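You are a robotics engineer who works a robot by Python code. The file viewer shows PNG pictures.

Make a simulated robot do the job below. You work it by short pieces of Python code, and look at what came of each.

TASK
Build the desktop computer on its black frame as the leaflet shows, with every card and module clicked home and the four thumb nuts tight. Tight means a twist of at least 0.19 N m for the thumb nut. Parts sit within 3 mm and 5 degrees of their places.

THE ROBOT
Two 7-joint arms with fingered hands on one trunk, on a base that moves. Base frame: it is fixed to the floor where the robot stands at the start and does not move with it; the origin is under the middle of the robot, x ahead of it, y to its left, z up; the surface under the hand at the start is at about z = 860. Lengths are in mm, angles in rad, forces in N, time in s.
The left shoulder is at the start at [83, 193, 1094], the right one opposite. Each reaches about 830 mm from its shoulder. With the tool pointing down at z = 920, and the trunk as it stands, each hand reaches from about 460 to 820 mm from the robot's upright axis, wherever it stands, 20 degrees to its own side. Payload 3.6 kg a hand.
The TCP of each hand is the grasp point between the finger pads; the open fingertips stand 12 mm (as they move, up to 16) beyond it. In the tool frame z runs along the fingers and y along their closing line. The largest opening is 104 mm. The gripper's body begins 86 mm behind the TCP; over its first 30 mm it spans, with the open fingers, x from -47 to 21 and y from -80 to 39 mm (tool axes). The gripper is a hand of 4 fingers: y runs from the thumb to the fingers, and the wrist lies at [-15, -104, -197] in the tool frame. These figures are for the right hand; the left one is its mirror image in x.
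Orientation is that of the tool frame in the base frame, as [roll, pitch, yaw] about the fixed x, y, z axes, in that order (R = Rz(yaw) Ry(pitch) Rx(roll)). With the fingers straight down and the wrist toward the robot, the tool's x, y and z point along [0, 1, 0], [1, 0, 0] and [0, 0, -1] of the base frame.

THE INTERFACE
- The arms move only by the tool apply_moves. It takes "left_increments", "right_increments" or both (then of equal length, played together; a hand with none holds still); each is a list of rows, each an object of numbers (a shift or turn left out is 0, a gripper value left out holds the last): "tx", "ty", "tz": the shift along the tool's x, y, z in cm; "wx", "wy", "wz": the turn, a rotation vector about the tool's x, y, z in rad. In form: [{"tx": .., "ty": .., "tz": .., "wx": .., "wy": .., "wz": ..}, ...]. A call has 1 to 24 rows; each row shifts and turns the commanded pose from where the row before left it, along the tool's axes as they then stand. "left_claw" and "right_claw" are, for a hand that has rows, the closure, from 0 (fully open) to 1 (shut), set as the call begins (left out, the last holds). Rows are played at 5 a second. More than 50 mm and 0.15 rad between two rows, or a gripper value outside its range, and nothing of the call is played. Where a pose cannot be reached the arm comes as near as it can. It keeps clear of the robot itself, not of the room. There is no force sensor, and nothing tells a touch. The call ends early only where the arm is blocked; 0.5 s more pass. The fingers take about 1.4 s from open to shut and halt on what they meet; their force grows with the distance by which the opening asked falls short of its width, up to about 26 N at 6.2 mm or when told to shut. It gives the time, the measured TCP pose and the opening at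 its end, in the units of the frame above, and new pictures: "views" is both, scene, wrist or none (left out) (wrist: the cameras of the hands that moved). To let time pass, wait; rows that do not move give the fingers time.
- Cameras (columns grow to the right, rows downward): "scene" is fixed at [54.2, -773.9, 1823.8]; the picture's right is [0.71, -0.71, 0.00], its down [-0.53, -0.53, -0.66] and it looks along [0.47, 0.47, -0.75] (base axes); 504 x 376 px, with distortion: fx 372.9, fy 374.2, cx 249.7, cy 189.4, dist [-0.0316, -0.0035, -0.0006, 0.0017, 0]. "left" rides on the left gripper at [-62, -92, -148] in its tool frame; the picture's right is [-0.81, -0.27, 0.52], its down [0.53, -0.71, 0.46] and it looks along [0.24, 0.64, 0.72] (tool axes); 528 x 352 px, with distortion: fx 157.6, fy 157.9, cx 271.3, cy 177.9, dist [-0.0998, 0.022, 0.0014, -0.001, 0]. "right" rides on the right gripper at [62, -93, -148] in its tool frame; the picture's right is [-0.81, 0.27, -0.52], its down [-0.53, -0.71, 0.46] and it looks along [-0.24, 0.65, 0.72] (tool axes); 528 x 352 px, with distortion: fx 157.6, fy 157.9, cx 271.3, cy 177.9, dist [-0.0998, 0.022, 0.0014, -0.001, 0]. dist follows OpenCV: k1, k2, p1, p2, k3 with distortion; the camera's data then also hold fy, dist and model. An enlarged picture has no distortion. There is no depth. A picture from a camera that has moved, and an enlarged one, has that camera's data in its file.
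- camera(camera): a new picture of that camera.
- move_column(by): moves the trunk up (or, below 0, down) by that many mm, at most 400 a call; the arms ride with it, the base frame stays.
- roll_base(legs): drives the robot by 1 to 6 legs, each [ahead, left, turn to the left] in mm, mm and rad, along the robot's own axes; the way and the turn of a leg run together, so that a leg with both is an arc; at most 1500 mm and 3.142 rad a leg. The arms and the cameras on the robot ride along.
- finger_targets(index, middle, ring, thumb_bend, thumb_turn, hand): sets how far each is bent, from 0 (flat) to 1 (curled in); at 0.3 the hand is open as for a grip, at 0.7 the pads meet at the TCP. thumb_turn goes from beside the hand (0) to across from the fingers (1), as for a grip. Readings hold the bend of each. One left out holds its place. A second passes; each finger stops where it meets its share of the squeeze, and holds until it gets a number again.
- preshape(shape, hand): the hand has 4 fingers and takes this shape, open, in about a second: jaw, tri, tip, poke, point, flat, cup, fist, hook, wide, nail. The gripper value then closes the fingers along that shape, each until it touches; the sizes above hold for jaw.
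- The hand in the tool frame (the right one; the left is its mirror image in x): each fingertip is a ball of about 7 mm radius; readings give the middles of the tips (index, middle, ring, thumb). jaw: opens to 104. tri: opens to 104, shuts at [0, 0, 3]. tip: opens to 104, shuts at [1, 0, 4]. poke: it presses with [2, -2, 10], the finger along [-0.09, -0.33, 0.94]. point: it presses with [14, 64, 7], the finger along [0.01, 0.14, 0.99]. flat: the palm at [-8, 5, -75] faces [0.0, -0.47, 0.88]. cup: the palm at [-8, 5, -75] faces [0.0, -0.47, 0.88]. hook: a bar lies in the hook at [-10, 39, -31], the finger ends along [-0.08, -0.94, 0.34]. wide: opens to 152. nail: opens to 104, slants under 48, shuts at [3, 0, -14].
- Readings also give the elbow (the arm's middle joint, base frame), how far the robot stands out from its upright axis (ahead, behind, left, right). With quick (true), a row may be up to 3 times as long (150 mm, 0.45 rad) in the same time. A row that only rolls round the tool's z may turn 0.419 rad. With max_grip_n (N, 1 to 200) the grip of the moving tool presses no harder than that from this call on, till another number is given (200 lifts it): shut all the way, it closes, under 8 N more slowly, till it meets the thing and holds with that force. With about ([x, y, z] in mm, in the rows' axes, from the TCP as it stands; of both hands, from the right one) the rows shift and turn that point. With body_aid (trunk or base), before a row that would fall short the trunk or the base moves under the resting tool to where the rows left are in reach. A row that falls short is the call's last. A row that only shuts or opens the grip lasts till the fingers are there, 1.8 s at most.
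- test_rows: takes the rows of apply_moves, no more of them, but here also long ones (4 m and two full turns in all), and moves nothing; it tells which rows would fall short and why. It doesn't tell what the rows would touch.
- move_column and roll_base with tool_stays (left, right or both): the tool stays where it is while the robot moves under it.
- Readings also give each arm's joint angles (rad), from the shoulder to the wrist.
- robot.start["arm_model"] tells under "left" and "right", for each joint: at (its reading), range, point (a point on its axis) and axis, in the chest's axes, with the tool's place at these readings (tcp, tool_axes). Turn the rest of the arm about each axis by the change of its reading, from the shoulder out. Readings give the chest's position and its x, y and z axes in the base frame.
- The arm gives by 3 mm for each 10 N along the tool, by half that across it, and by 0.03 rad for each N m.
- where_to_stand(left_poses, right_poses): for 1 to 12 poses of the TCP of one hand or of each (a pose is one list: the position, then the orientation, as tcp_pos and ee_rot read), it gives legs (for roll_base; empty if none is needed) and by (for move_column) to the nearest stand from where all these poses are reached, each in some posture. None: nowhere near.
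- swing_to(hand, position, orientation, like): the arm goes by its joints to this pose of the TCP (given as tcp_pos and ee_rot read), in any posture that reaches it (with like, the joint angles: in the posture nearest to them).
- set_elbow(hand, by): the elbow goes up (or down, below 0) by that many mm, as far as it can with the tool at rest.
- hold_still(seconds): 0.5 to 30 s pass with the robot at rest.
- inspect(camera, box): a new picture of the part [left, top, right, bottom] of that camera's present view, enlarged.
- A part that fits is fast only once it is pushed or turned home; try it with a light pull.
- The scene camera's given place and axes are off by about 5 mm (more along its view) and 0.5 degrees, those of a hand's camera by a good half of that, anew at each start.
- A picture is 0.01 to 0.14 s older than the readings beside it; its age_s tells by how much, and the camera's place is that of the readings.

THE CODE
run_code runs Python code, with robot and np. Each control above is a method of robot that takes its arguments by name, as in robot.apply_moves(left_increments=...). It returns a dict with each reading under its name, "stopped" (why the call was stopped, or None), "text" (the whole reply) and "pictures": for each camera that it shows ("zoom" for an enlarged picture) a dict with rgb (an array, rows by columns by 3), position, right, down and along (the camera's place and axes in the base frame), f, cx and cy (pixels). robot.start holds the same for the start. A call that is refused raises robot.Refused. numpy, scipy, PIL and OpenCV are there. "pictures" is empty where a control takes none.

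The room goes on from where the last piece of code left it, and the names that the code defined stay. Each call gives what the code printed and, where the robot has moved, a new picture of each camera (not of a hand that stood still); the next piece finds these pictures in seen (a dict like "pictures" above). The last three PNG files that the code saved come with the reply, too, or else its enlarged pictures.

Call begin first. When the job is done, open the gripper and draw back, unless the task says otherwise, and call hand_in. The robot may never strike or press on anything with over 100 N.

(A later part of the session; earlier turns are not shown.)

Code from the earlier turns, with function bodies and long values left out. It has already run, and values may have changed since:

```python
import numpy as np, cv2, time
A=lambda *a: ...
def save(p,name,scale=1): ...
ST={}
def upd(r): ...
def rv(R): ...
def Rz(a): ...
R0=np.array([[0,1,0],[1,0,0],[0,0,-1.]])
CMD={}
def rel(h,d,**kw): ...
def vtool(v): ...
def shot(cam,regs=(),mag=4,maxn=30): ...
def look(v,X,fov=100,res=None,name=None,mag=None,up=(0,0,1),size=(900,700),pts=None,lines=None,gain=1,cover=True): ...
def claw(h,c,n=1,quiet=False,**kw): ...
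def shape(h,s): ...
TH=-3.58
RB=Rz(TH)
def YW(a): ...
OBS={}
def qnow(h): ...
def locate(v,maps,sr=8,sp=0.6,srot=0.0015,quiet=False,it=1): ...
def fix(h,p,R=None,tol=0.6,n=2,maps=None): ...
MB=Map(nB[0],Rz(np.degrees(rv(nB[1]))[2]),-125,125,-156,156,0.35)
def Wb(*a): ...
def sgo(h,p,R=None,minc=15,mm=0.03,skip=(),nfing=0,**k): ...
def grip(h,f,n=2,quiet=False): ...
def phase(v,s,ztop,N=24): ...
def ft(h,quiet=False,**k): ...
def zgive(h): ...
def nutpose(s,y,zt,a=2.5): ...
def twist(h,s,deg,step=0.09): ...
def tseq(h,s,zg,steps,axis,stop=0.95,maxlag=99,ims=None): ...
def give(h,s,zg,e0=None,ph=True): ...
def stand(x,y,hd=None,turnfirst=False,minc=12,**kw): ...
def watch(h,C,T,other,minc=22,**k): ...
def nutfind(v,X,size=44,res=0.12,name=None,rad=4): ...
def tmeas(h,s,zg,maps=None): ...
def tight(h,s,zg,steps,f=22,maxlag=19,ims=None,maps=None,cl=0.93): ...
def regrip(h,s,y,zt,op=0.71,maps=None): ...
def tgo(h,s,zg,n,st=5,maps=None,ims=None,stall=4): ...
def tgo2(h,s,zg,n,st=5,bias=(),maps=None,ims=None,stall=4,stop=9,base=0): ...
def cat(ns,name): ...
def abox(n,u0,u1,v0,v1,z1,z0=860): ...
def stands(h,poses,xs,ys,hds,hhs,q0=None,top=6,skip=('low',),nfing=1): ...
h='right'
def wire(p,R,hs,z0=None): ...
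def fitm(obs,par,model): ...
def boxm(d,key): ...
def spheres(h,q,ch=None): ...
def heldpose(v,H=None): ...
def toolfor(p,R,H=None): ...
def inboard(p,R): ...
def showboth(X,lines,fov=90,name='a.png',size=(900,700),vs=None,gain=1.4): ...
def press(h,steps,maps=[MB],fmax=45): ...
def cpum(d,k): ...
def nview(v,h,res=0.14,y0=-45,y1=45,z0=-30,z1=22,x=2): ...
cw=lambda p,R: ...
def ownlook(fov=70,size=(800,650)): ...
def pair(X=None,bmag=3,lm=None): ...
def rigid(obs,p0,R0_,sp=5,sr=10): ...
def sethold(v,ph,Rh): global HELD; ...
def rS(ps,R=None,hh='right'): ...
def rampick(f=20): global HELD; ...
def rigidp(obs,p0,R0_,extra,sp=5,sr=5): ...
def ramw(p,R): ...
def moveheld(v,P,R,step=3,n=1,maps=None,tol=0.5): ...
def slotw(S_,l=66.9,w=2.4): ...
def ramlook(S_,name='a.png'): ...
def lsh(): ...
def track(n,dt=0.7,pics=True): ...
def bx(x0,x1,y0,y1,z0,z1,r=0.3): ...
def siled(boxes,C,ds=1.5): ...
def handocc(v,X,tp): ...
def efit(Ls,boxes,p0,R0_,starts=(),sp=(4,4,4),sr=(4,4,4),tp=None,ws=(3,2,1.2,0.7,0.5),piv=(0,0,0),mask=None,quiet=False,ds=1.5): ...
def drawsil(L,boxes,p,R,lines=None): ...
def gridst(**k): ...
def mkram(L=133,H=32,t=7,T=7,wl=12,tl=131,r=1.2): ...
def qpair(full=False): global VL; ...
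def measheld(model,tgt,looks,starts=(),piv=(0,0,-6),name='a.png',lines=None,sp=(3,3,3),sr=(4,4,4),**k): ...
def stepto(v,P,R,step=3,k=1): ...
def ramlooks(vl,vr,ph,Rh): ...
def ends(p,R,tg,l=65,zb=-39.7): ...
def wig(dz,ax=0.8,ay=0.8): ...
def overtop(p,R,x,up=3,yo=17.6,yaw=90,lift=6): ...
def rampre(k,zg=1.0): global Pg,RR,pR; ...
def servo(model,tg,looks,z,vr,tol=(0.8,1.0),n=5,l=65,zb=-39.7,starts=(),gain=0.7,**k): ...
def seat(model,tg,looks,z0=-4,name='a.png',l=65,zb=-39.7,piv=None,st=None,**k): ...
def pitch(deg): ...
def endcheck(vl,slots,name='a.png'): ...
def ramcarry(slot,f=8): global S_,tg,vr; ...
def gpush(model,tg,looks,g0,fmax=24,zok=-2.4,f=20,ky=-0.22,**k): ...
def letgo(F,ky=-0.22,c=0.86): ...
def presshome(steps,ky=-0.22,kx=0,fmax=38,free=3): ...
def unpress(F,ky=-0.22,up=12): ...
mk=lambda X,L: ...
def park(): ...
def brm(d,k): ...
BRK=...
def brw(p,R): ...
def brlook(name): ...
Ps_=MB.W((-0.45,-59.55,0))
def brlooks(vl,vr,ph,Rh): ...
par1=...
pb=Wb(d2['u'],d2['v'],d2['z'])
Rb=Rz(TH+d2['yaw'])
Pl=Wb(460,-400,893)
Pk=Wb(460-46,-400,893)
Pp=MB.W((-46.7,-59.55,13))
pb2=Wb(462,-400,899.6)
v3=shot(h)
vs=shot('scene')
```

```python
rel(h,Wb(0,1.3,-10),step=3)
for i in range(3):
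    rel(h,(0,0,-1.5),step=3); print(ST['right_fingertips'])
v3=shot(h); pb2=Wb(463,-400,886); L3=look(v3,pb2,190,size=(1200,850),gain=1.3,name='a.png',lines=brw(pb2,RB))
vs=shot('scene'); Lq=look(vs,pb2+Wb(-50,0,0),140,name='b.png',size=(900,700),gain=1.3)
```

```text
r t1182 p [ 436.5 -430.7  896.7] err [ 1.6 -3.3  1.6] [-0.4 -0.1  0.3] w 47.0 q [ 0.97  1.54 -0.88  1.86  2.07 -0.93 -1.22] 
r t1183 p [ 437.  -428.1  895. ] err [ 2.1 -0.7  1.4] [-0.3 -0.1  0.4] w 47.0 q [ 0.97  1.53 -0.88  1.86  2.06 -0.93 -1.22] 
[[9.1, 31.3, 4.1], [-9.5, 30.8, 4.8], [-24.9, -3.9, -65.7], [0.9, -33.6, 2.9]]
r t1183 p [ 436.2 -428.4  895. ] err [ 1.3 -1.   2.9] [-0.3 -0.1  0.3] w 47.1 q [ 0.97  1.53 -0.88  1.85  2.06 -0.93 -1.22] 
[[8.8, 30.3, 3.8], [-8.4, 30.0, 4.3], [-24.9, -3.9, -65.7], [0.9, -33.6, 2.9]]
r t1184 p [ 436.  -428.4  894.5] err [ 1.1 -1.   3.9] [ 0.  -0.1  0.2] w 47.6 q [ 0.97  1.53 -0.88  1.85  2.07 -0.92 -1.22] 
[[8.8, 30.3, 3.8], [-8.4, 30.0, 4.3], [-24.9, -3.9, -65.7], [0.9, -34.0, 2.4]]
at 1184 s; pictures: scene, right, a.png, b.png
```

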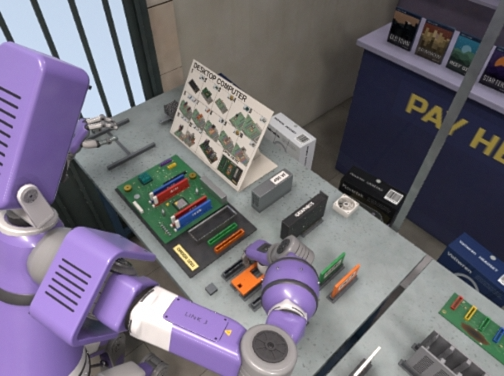

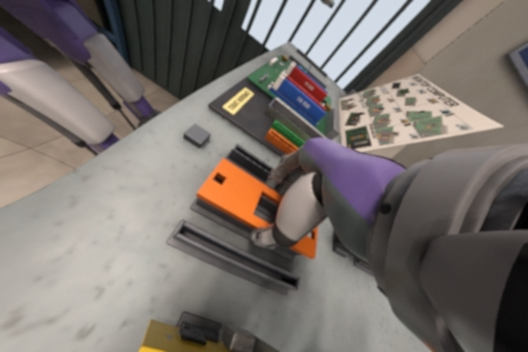

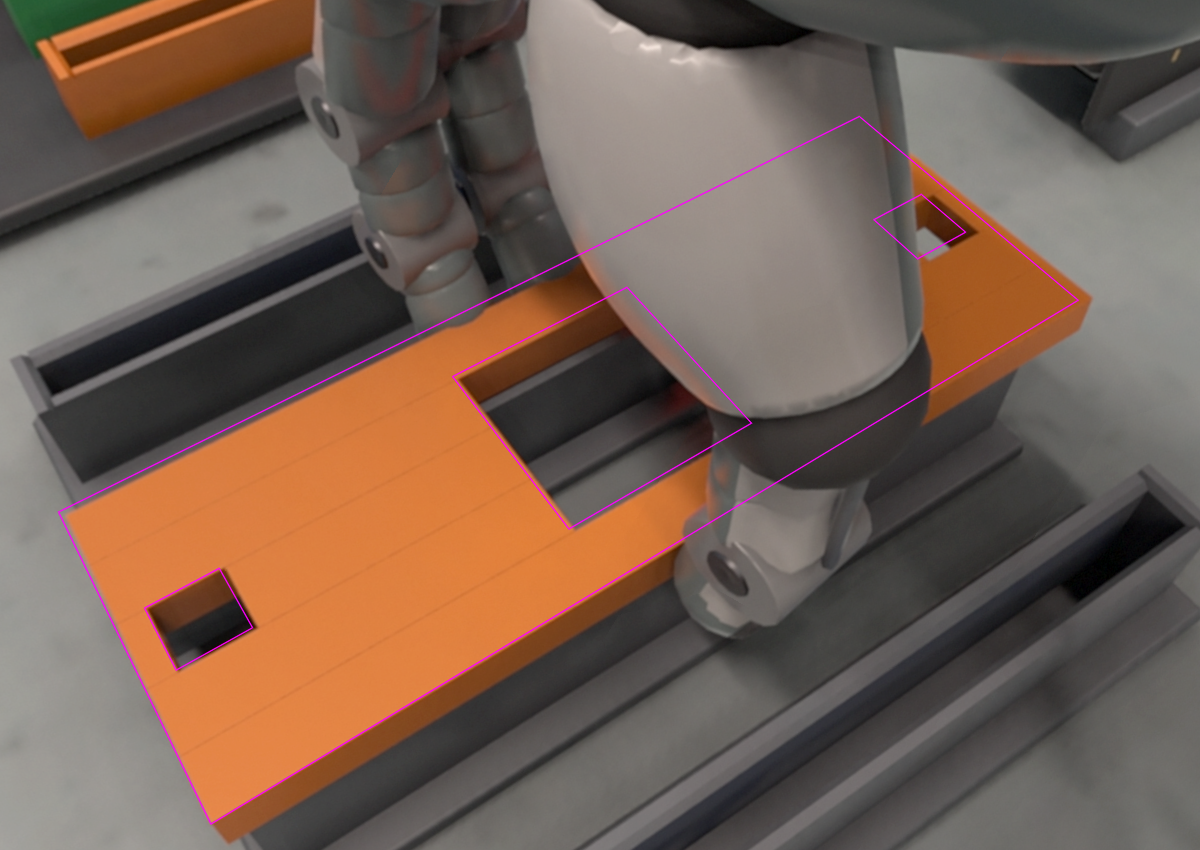

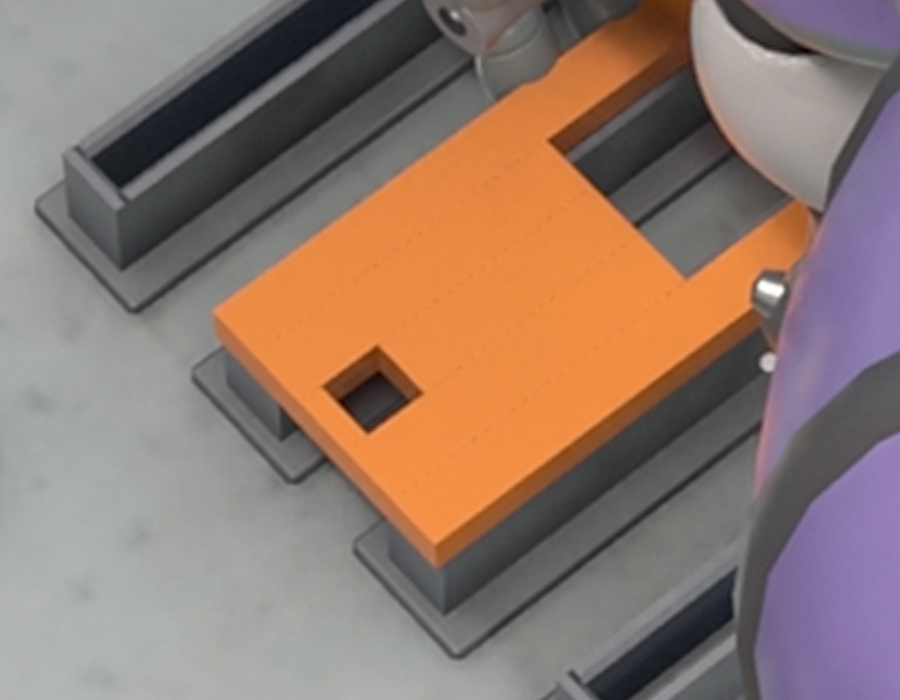

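```python
rel(h,(0,0,2.5),step=3)
claw(h,0.4)
rel(h,(0,0,70),step=15)
stand(-140,-150,3)
shape(h,'tip'); claw(h,0.35,max_grip_n=200)
sgo(h,Wb(463-46,-400,945),YW(0),skip=('low',),step=25)
pb2=Wb(463,-400,887)
v3=shot(h); L3=look(v3,pb2,200,size=(1200,850),gain=1.3,name='a.png',lines=brw(pb2,RB))
vs=shot('scene'); Lq=look(vs,pb2,220,name='b.png',size=(900,700),gain=1.3,lines=brw(pb2,RB))
```

```text
r t1184 p [ 436.4 -428.6  895.1] err [ 1.5 -1.2  2. ] [-0.1 -0.   0.2] w 47.6 q [ 0.97  1.53 -0.88  1.85  2.07 -0.93 -1.22] 
right claw 0.4 w 62.5 [[9.4, 38.1, 4.6], [-9.5, 37.9, 4.7], [-24.9, -6.3, -57.1], [0.0, -38.9, 3.1]] [0.46, 0.46, 0.96, 0.46, 0.99] 
r t1187 p [ 436.  -428.3  962.8] err [ 1.1 -0.9 -0.3] [-0.4 -0.1  0.3] w 62.8 q [ 1.04  1.61 -0.78  1.92  2.11 -1.05 -1.12] 
base [-141.2   -147.7      2.922] t 1189.1 out [506.0, 260.0, 502.0, 577.0] 
right tip w 102.1 [[0.9, 57.1, 3.4], [-8.3, -2.9, -41.9], [-25.3, -6.3, -57.1], [0.5, -59.8, 2.2]] 
right claw 0.35 w 66.6 [[0.0, 40.2, 3.6], [-9.0, -4.1, -47.0], [-25.3, -6.3, -57.1], [0.1, -40.8, 3.2]] [0.44, 0.93, 0.95, 0.44, 1.0] 
r t1194 p [ 392.7 -423.7  945.3] err [1.5 1.6 0.3] [ 0.2 -0.  -0.2] w 68.1 q [ 1.16  1.13 -0.75  1.98  0.82 -1.27  0.84]
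at 1194 s; pictures: scene, right, left, a.png, b.png
```

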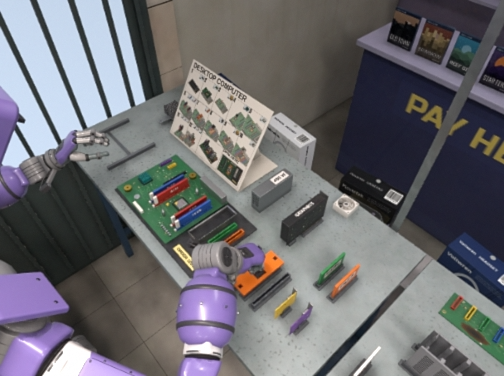

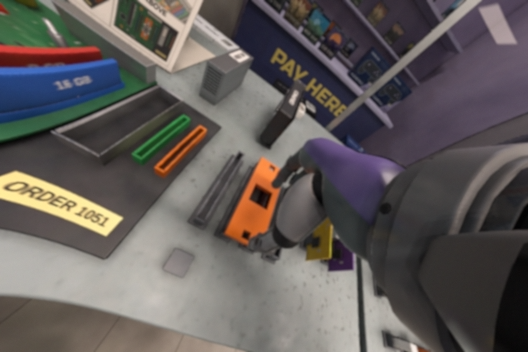

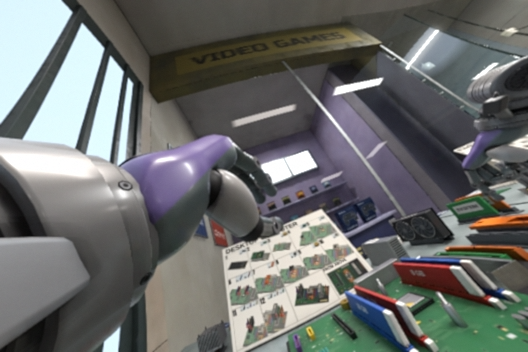

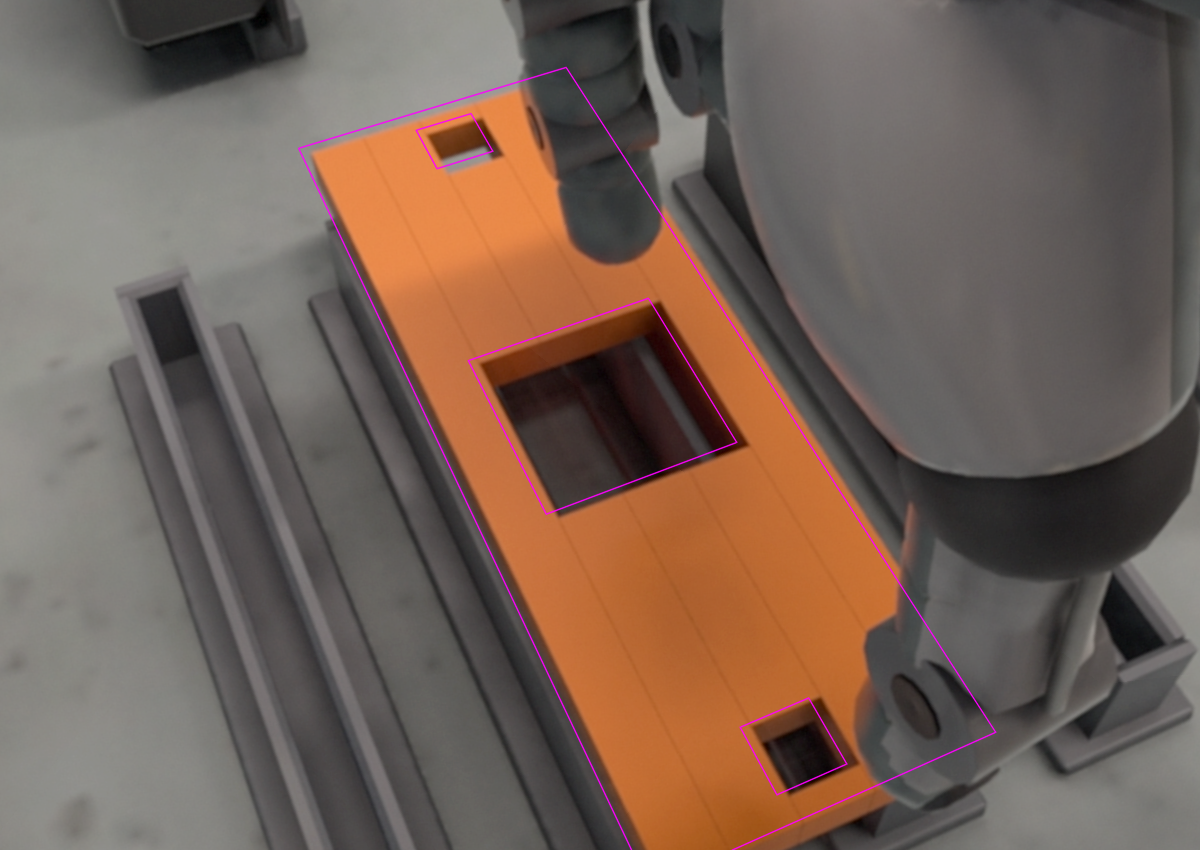

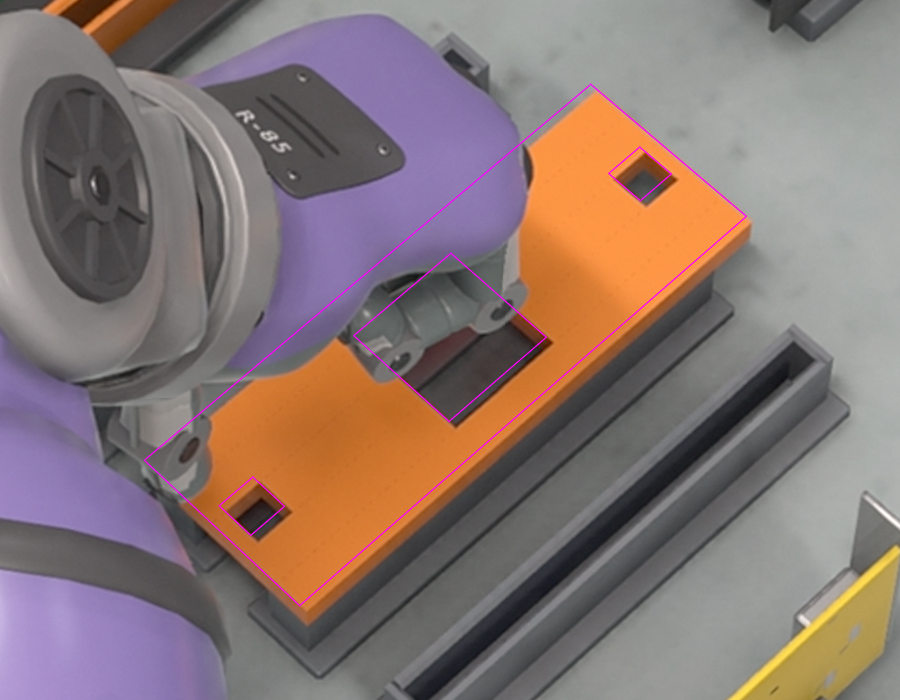

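```python
print(BRK)
obs3=[(L3.o(*a),k) for a,k in [((311,156),('o',1,1)),((480,362),('c',1,1)),((660,301),('c',1,-1)),((748,444),('c',-1,-1)),((557,517),('c',-1,1)),((427,135),('f',1,1)),((483,118),('f',1,-1)),((503,155),('f',-1,-1)),((446,173),('f',-1,1)),((752,728),('n',1,1)),((821,698),('n',1,-1)),((859,764),('n',-1,-1)),((789,795),('n',-1,1))]]
obs3s=[(Lq.o(*a),k) for a,k in [((595,92),('o',1,1)),((751,220),('o',1,-1)),((307,609),('o',-1,-1)),((552,343),('c',1,-1)),((455,428),('c',-1,-1)),((678,179),('f',1,-1)),((646,207),('f',-1,-1)),((291,515),('n',1,-1)),((258,541),('n',-1,-1))]]
par3=dict(par1); par3.update(u=(463,5),v=(-400,5),z=(887,4),yaw=(0,3),W=(52,2),L=(152,1))
d3=fitm(obs3,par3,brm); d3s=fitm(obs3+obs3s,par3,brm)
```

```text
[(array([ 0.   , 21.775,  3.4  ]), array([76.   ,  5.225,  3.4  ]), 0.05), (array([  0.   , -21.775,   3.4  ]), array([76.   ,  5.225,  3.4  ]), 0.05), (array([46.275, 11.025,  3.4  ]), array([29.725,  5.525,  3.4  ]), 0.05), (array([ 46.275, -11.025,   3.4  ]), array([29.725,  5.525,  3.4  ]), 0.05), (array([-46.275,  11.025,   3.4  ]), array([29.725,  5.525,  3.4  ]), 0.05), (array([-46.275, -11.025,   3.4  ]), array([29.725,  5.525,  3.4  ]), 0.05), (array([38.525,  0.   ,  3.4  ]), array([21.975,  5.5  ,  3.4  ]), 0.05), (array([73.75,  0.  ,  3.4 ]), array([2.25, 5.5 , 3.4 ]), 0.05), (array([-38.525,   0.   ,   3.4  ]), array([21.975,  5.5  ,  3.4  ]), 0.05), (array([-73.75,   0.  ,   3.4 ]), array([2.25, 5.5 , 3.4 ]), 0.05)]
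u=462.72(0.23) v=-401.99(0.13) z=885.30(0.35) yaw=0.05(0.08) L=150.69(0.71) W=54.12(0.57) c=33.11(0.05) e=66.05(0.05) s=11.01(0.05) h=6.80(0.05) | res [0.22 0.28 0.22 0.15 0.29 0.11 0.33 0.06 0.34 0.09 0.12 0.06 0.06]
u=463.07(0.11) v=-401.93(0.06) z=885.25(0.17) yaw=0.14(0.06) L=151.35(0.42) W=53.27(0.31) c=33.11(0.05) e=66.07(0.05) s=11.01(0.05) h=6.80(0.05) | res [0.66 0.19 0.46 0.31 0.33 0.39 0.65 0.28 0.22 0.3  0.29 0.32 0.3  0.36 0.97 0.75 0.46 0.31 0.76 0.34 0.15 0.69]
at 1194 s; pictures: none, as the robot has not moved
```

```python
pb=Wb(462.8,-402.0,885.3); Rb=Rz(TH+0.1); Rg=YW(0.1); pg=pb+Rb@A(-46,0,3.4+3.3)
sgo(h,pg+A(0,0,24),Rg,skip=('low','troughs'),step=10)
fix(h,pg+A(0,0,24),Rg)
rel(h,(0,0,-24),step=5)
fix(h,pg,Rg,n=2,tol=0.5)
v3=shot(h); L3=look(v3,pb+Rb@A(-30,0,6),150,size=(1100,850),gain=1.3,name='a.png',lines=brw(pb,Rb))
vs=shot('scene'); Lq=look(vs,pb+Rb@A(-30,0,6),160,name='b.png',size=(900,700),gain=1.3,lines=brw(pb,Rb))
```

```text
r t1195 p [ 391.8 -427.   915.2] err [ 0.9  0.3 -0.8] [ 0.2 -0.  -0.1] w 68.1 q [ 1.13  1.14 -0.8   1.96  0.77 -1.19  0.86] 
fix right [ 0.09  0.43 -0.35] [-0.22 -0.41 -0.03] q [ 1.12  1.14 -0.8   1.97  0.75 -1.19  0.87]
r t1198 p [ 390.9 -428.6  892.6] err [ 2.3 -1.1  0.5] [ 0.1 -0.4 -0.3] w 68.1 q [ 1.08  1.13 -0.82  1.95  0.71 -1.14  0.88] 
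fix right [0.02 0.24 0.24] [ 0.18 -0.04 -0.05] q [ 1.08  1.13 -0.82  1.94  0.72 -1.14  0.88]
at 1198 s; pictures: scene, right, a.png, b.png
```

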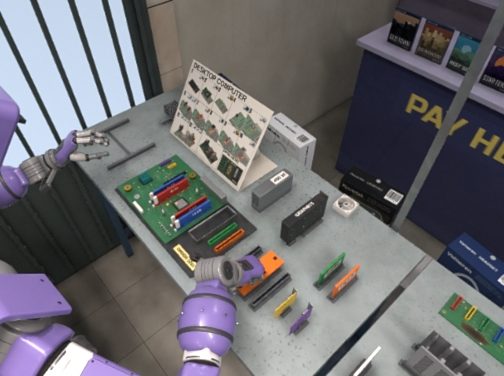

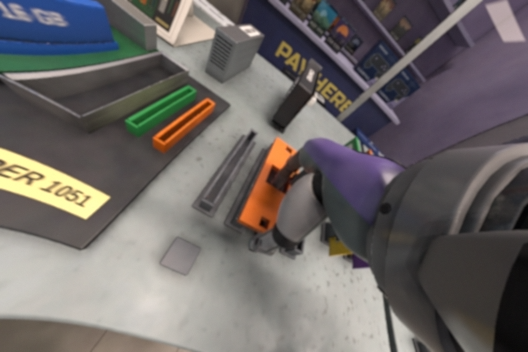

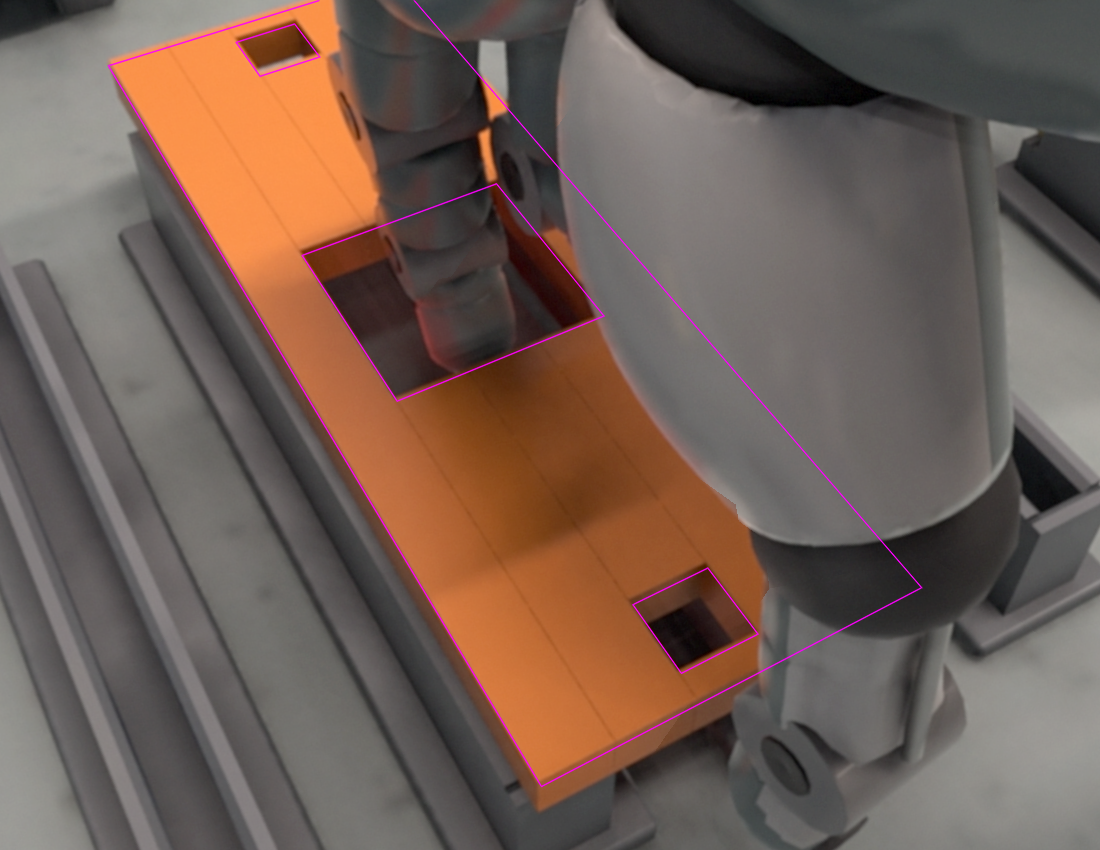

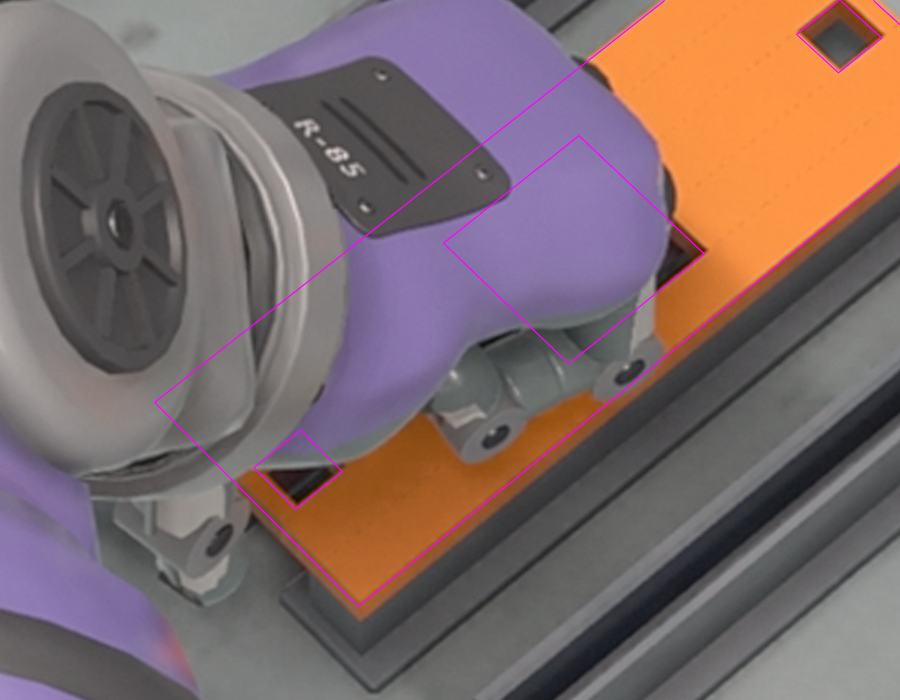

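```python
Pp=MB.W((-46.45,-59.55,13))
oS=rS([Pp+A(0,0,80),Pp+A(0,0,40),Pp,Pp+Wb(0,-120,80)],YW(0))
print(type(oS),len(oS))
ok=watch('left',MB.W((-130,130,170)),Ps_+A(0,0,20),oS); print(ok)
vl=shot('left',[MB.pts()],3,maxn=6); locate(vl,[MB])
Ll=look(vl,Ps_+A(0,0,15),220,size=(1200,800),gain=1.3,name='a.png',lines=brw(Ps_+A(0,0,30),MB.R))
```

```text
<class 'list'> 4
watch q [ 1.31  0.89 -0.92  1.47 -0.42  0.51  1.47] cam [ 323.  120. 1050.] tcp [ 481.   23. 1045.] clr (np.float64(77.61160657954306), 'other') (np.float64(82.0232020528444), 'low')
l t1200 p [ 409.9   30.  1064.4] err [-0.1 -1.7 -0.9] [-0.1 -0.1  0. ] w 28.1 q [ 0.73  0.87 -0.4   1.81 -0.18  0.39  1.19] 
l t1202 p [ 481.    22.3 1047. ] err [-0.6  0.3 -1.2] [-0.1  0.  -0.2] w 28.1 q [ 1.31  0.89 -0.93  1.47 -0.41  0.52  1.47] 
True
loc left n [133] inl 128 e0.29 d [ 0.32 -0.54  0.11] [0.07 0.04 0.08] sd [0.1  0.1  0.11]
at 1202 s; pictures: scene, left, a.png
```

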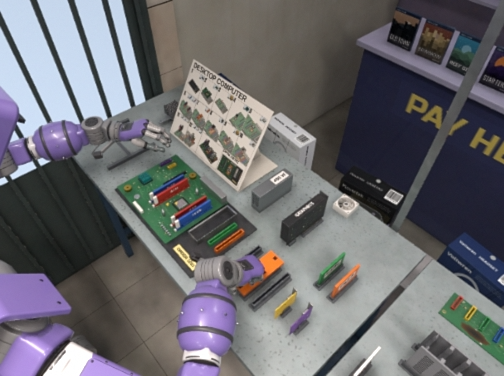

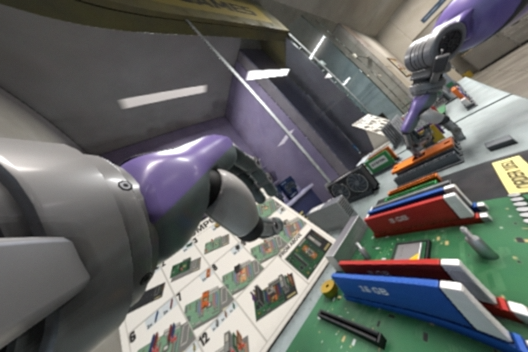

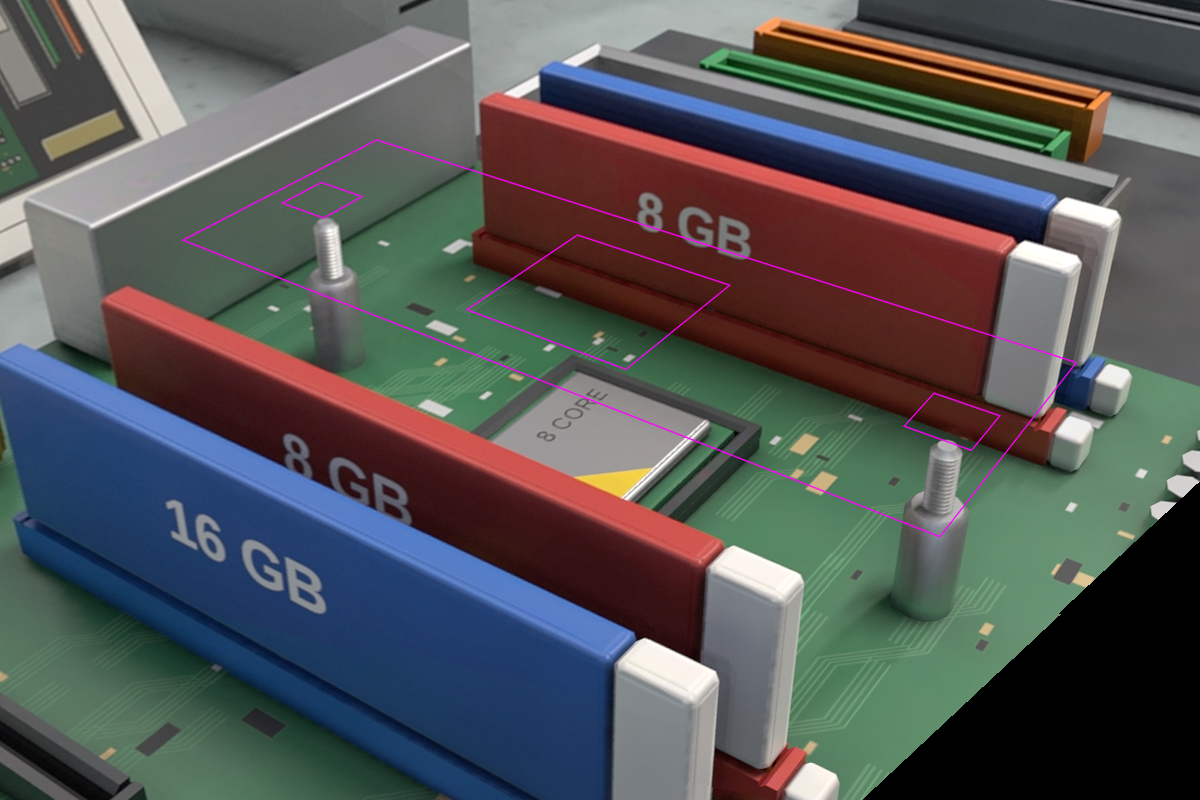

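```python
claw(h,0.4,max_grip_n=16)
grip(h,16)
rel(h,(0,0,7),step=3)
def brnow(p,R,name=None,sr=(4,4,4)):
    v=shot(h); L=look(v,p+R@A(-10,0,6),190,size=(1100,850),gain=1.3)
    p,R=efit([L],BRK,p,R,tp=vtool(v),piv=(-46,0,3.4),sp=(2,2,2),sr=sr,quiet=True); pt,Rt=vtool(v)
    print('t%.0f'%ST['clock'],'in tool',(Rt.T@(p+R@A(-46,0,3.4)-pt)).round(2),np.degrees(rv((Rt@R0.T).T@R)).round(2),'w',ST[h+'_width'],A(ST[h+'_fingertips'])[[0,3]].tolist())
    if name: save(drawsil(L,BRK,p,R),name)
    return p,R,v
p_,R_,v=brnow(pb+A(0,0,7),Rb,'a.png')
upd(robot.hold_still(seconds=6))
p_,R_,v=brnow(p_,R_,'b.png')
```

```text
right claw 0.4 w 64.4 [[0.1, 38.9, 3.7], [-9.0, -4.1, -47.0], [-25.5, -6.7, -55.9], [0.6, -38.2, 2.4]] [0.46, 0.93, 0.95, 0.44, 1.0] 
right claw 1.0 w 52.5 [[1.0, 32.6, 4.3], [-9.3, -2.8, -57.8], [-25.7, -5.1, -65.1], [0.1, -35.9, 2.2]] [0.5, 1.0, 1.0, 0.49, 1.0] 
r t1206 p [ 391.4 -427.2  898.2] err [ 2.  -0.7 -0.9] [ 0.  -0.   0.2] w 52.5 q [ 1.09  1.13 -0.81  1.94  0.73 -1.15  0.87] 
t1206 in tool [ 0.3  -1.84  2.91] [-0.37  0.43  0.41] w 52.5 [[1.0, 32.6, 4.3], [0.1, -35.9, 2.2]]
t1212 in tool [ 0.6  -2.31  2.1 ] [0.09 0.74 0.07] w 52.0 [[1.0, 32.6, 4.3], [0.1, -35.9, 2.2]]
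at 1211 s; pictures: scene, right, a.png, b.png
```

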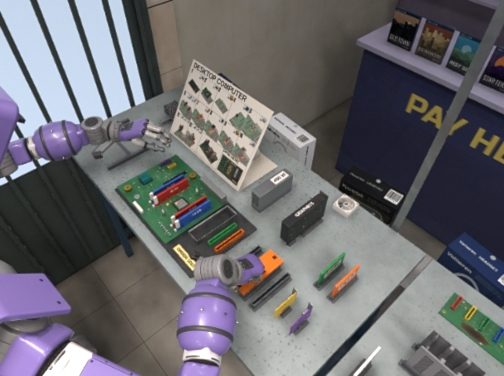

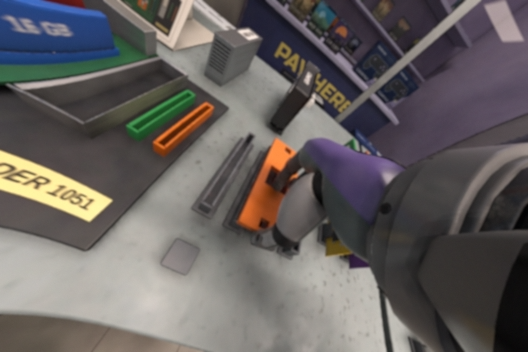

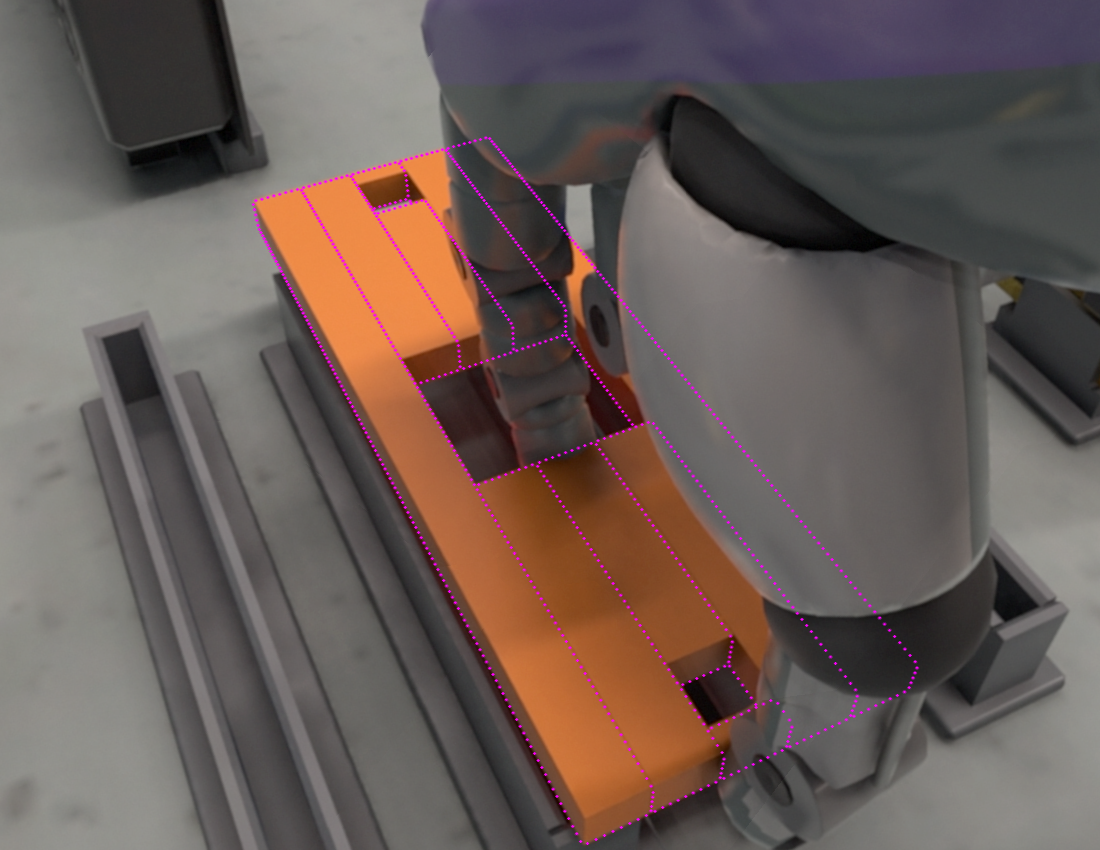

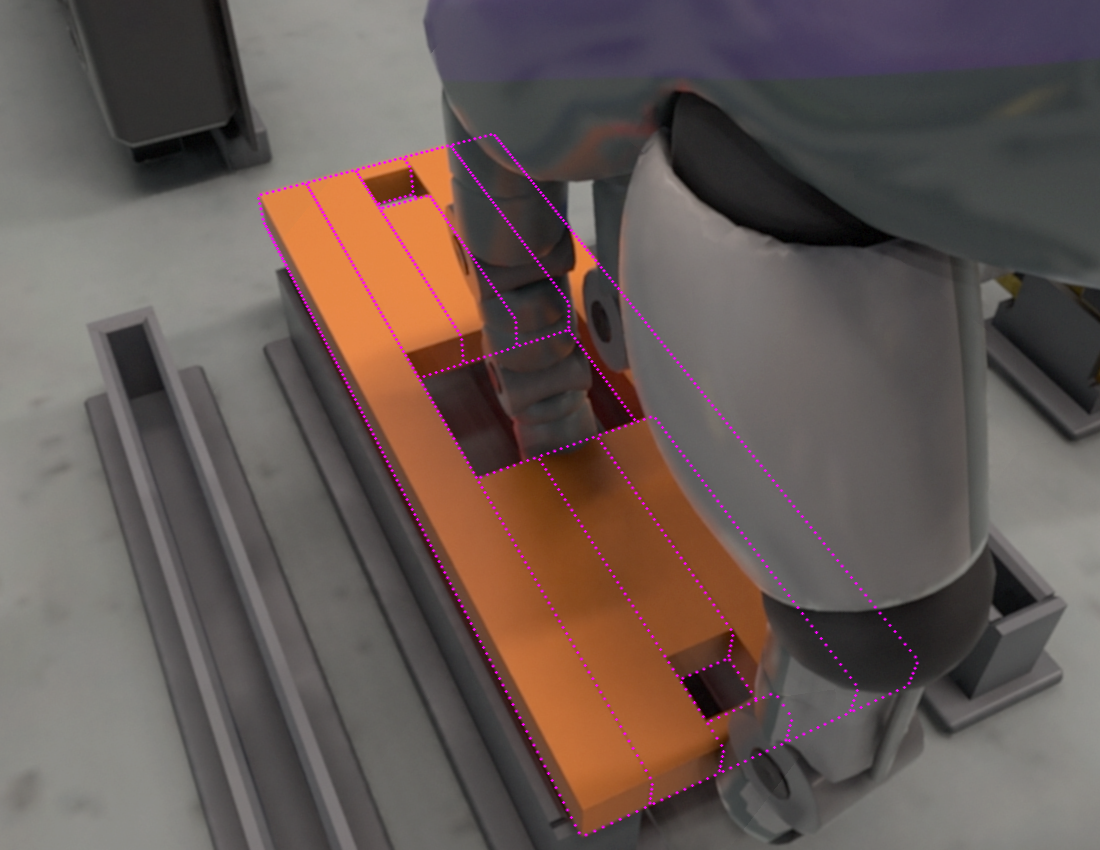

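```python
ims=[]
for i in range(3):
    upd(robot.hold_still(seconds=4))
    p_,R_,v=brnow(p_,R_)
    pt,Rt=vtool(v); ims.append(look(v,pt+Rt@A(0,0,4),110,size=(600,700),gain=1.5).im)
save(np.hstack(ims),'a.png')
vl=shot('left'); look(vl,p_+A(0,0,4),170,size=(1100,600),gain=1.3,name='b.png');
```

```text
t1216 in tool [ 0.7  -2.5   1.71] [0.13 0.86 0.04] w 52.0 [[1.0, 32.6, 4.3], [0.1, -35.9, 2.2]]
t1220 in tool [ 0.81 -2.41  1.74] [ 0.38  0.86 -0.2 ] w 52.0 [[1.0, 32.6, 4.3], [0.9, -35.9, 2.7]]
t1224 in tool [ 0.87 -2.52  1.62] [ 0.39  0.88 -0.25] w 52.0 [[1.0, 32.6, 4.3], [0.9, -35.9, 2.7]]
at 1223 s; pictures: scene, a.png, b.png
```

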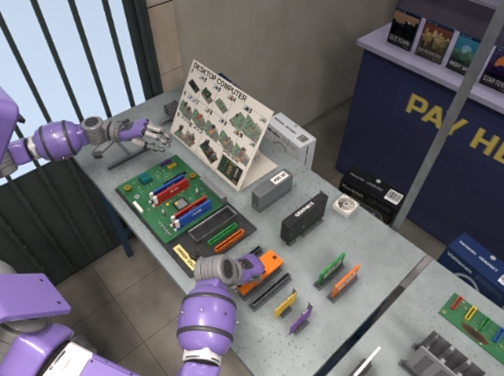

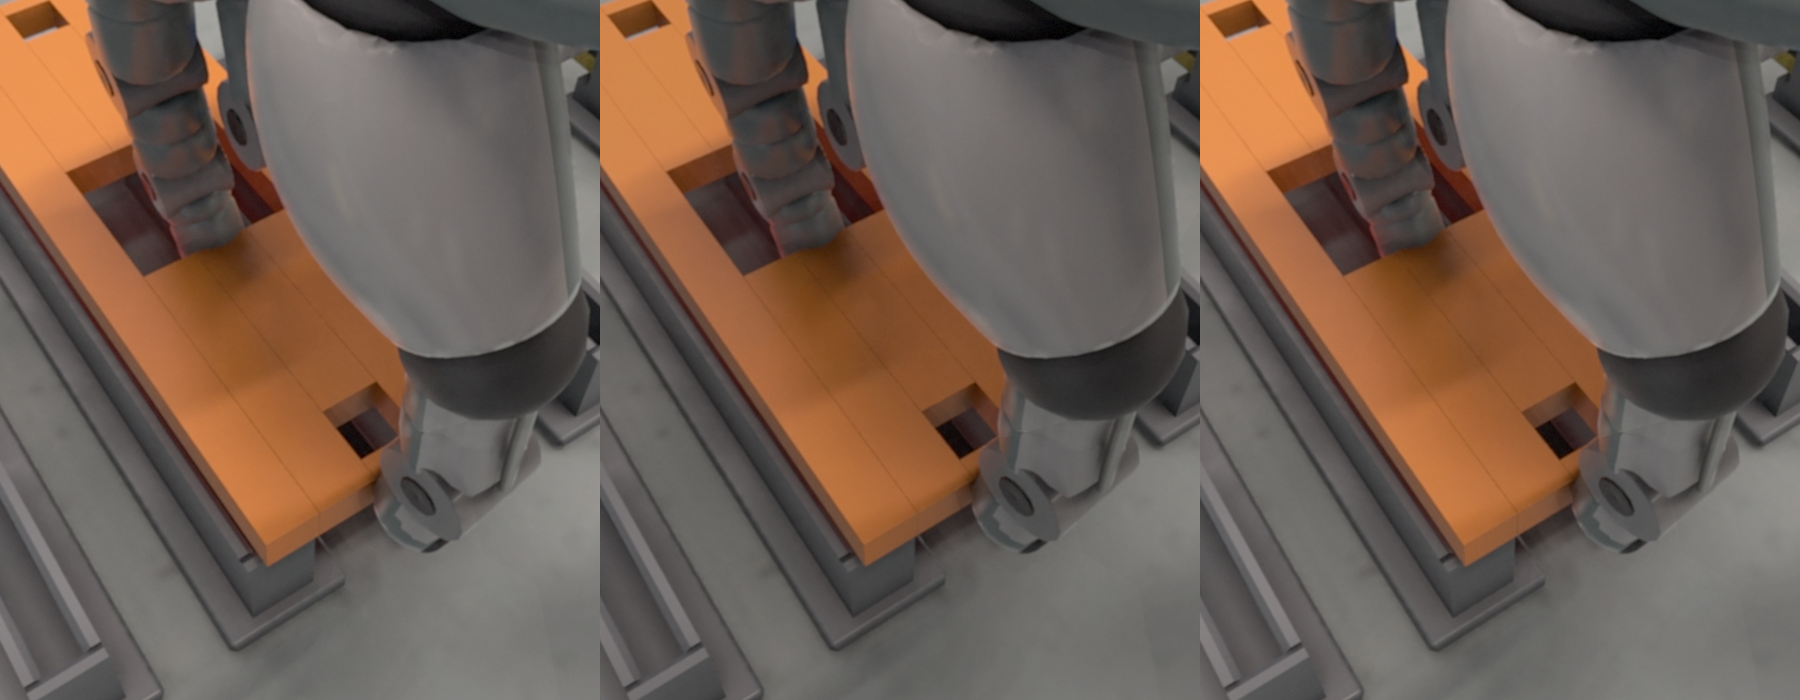

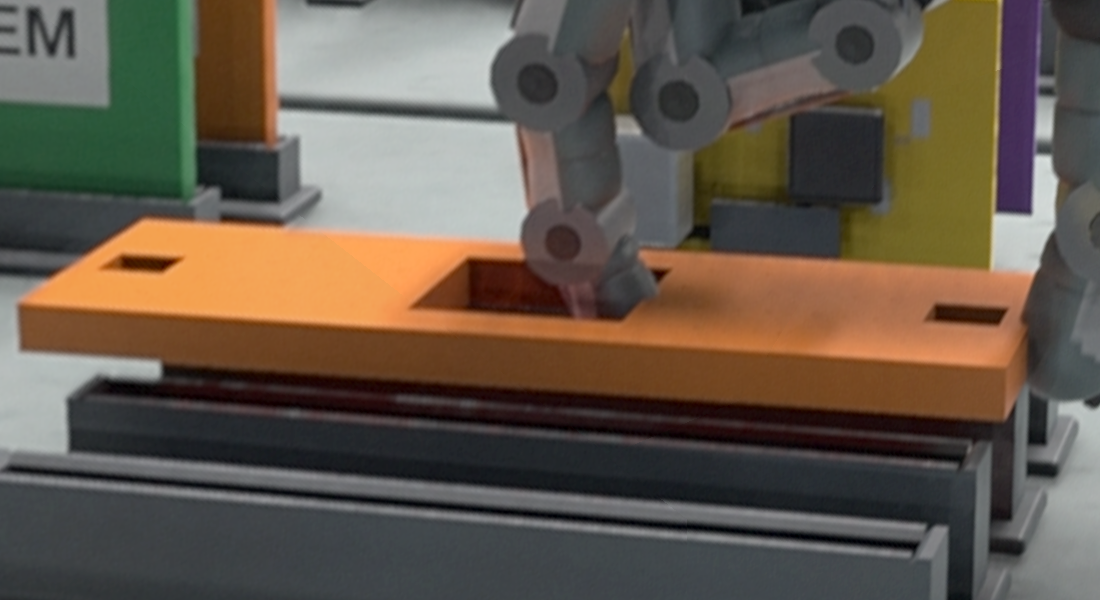

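```python
sethold(v,p_,R_)
tgB=(Ps_.copy(),MB.R.copy()); print(inboard(*tgB))
def wchk(w0,tol=2.5):
    w=ST[h+'_width']
    if abs(w-w0)>tol: raise RuntimeError('grip changed %.1f'%w)
rel(h,(0,0,52),step=12); wchk(52)
pt,Rt=toolfor(Ps_+A(0,0,46),MB.R); print(pt,np.degrees(rv(Rt@YW(0).T)))
sgo(h,(CMD[h][0]+pt)/2+A(0,0,8),Rt,skip=('low',),step=18); wchk(52)
sgo(h,pt+A(0,0,8),Rt,skip=('low',),step=18); wchk(52)
sgo(h,pt,Rt,skip=('low','ramL','ramR'),step=8); wchk(52)
p_,R_,vr,Ls=measheld(BRK,tgB,brlooks,piv=(-46,0,3.4))
```

```text
(array([ -0.45, -59.55,   0.  ]), array([0., 0., 0.]))
r t1225 p [ 392.3 -426.7  949.7] err [ 2.9 -0.2 -1.4] [0.  0.1 0.3] w 52.0 q [ 1.17  1.15 -0.76  1.99  0.83 -1.27  0.84] 
[396.938 -75.678 930.866] [-0.448 -0.849  0.192]
r t1228 p [ 395.5 -251.7  947.3] err [ 2.3 -0.6 -1.7] [-0.1  0.2 -0.3] w 51.8 q [ 1.33  0.66 -0.94  2.    0.53 -1.65  1.08] 
Traceback (most recent call last):
  File "code223", line 9, in <module>
    sgo(h,pt+A(0,0,8),Rt,skip=('low',),step=18); wchk(52)
    ~~~^^^^^^^^^^^^^^^^^^^^^^^^^^^^^^^^^^^^^^^^
RuntimeError: sgo: margin 0.33 clear 9 ramR q [ 1.65  0.22 -1.37  1.67  0.57 -1.64  1.42]
at 1228 s; pictures: scene, right
```

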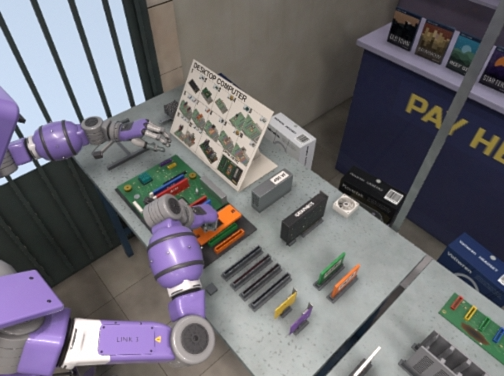

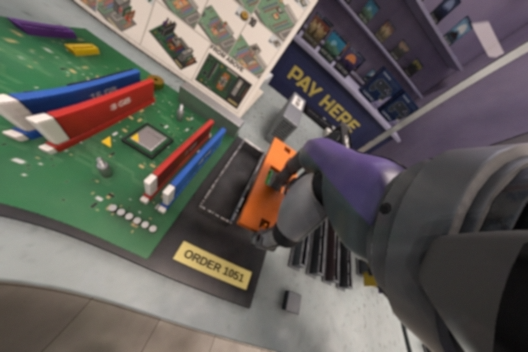

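```python
rel(h,(0,0,8),step=8)
sgo(h,pt+A(0,0,25),Rt,skip=('low',),step=18); wchk(52)
sgo(h,pt,Rt,skip=('low','ramL','ramR'),step=8); wchk(52)
p_,R_,vr,Ls=measheld(BRK,tgB,brlooks,piv=(-46,0,3.4))
```

```text
r t1228 p [ 394.1 -251.2  955. ] err [ 0.9 -0.1 -2. ] [-0.   0.  -0.3] w 51.8 q [ 1.35  0.66 -0.95  2.01  0.55 -1.66  1.08] 
r t1231 p [399.7 -78.9 955.3] err [ 2.8 -3.2 -0.6] [-0.3 -0.4  0.2] w 51.9 q [ 1.47  0.15 -1.11  1.68  0.37 -1.77  1.2 ] 
r t1232 p [399.7 -77.5 930.2] err [ 2.8 -1.8 -0.7] [-0.2 -0.4  0.2] w 51.9 q [ 1.44  0.16 -1.15  1.66  0.35 -1.71  1.22] 
efit [np.float64(0.4), np.float64(0.49)] [ 1.28 -0.6  -2.25 -1.66 -0.76  0.56] others [np.float64(0.45)]
  off [ 4.38 -1.48 44.3 ] rot [-1.78 -1.22  0.91] give [ 2.91 -1.69 -0.42] w 51.9 t1232
at 1232 s; pictures: scene, right, a.png
```

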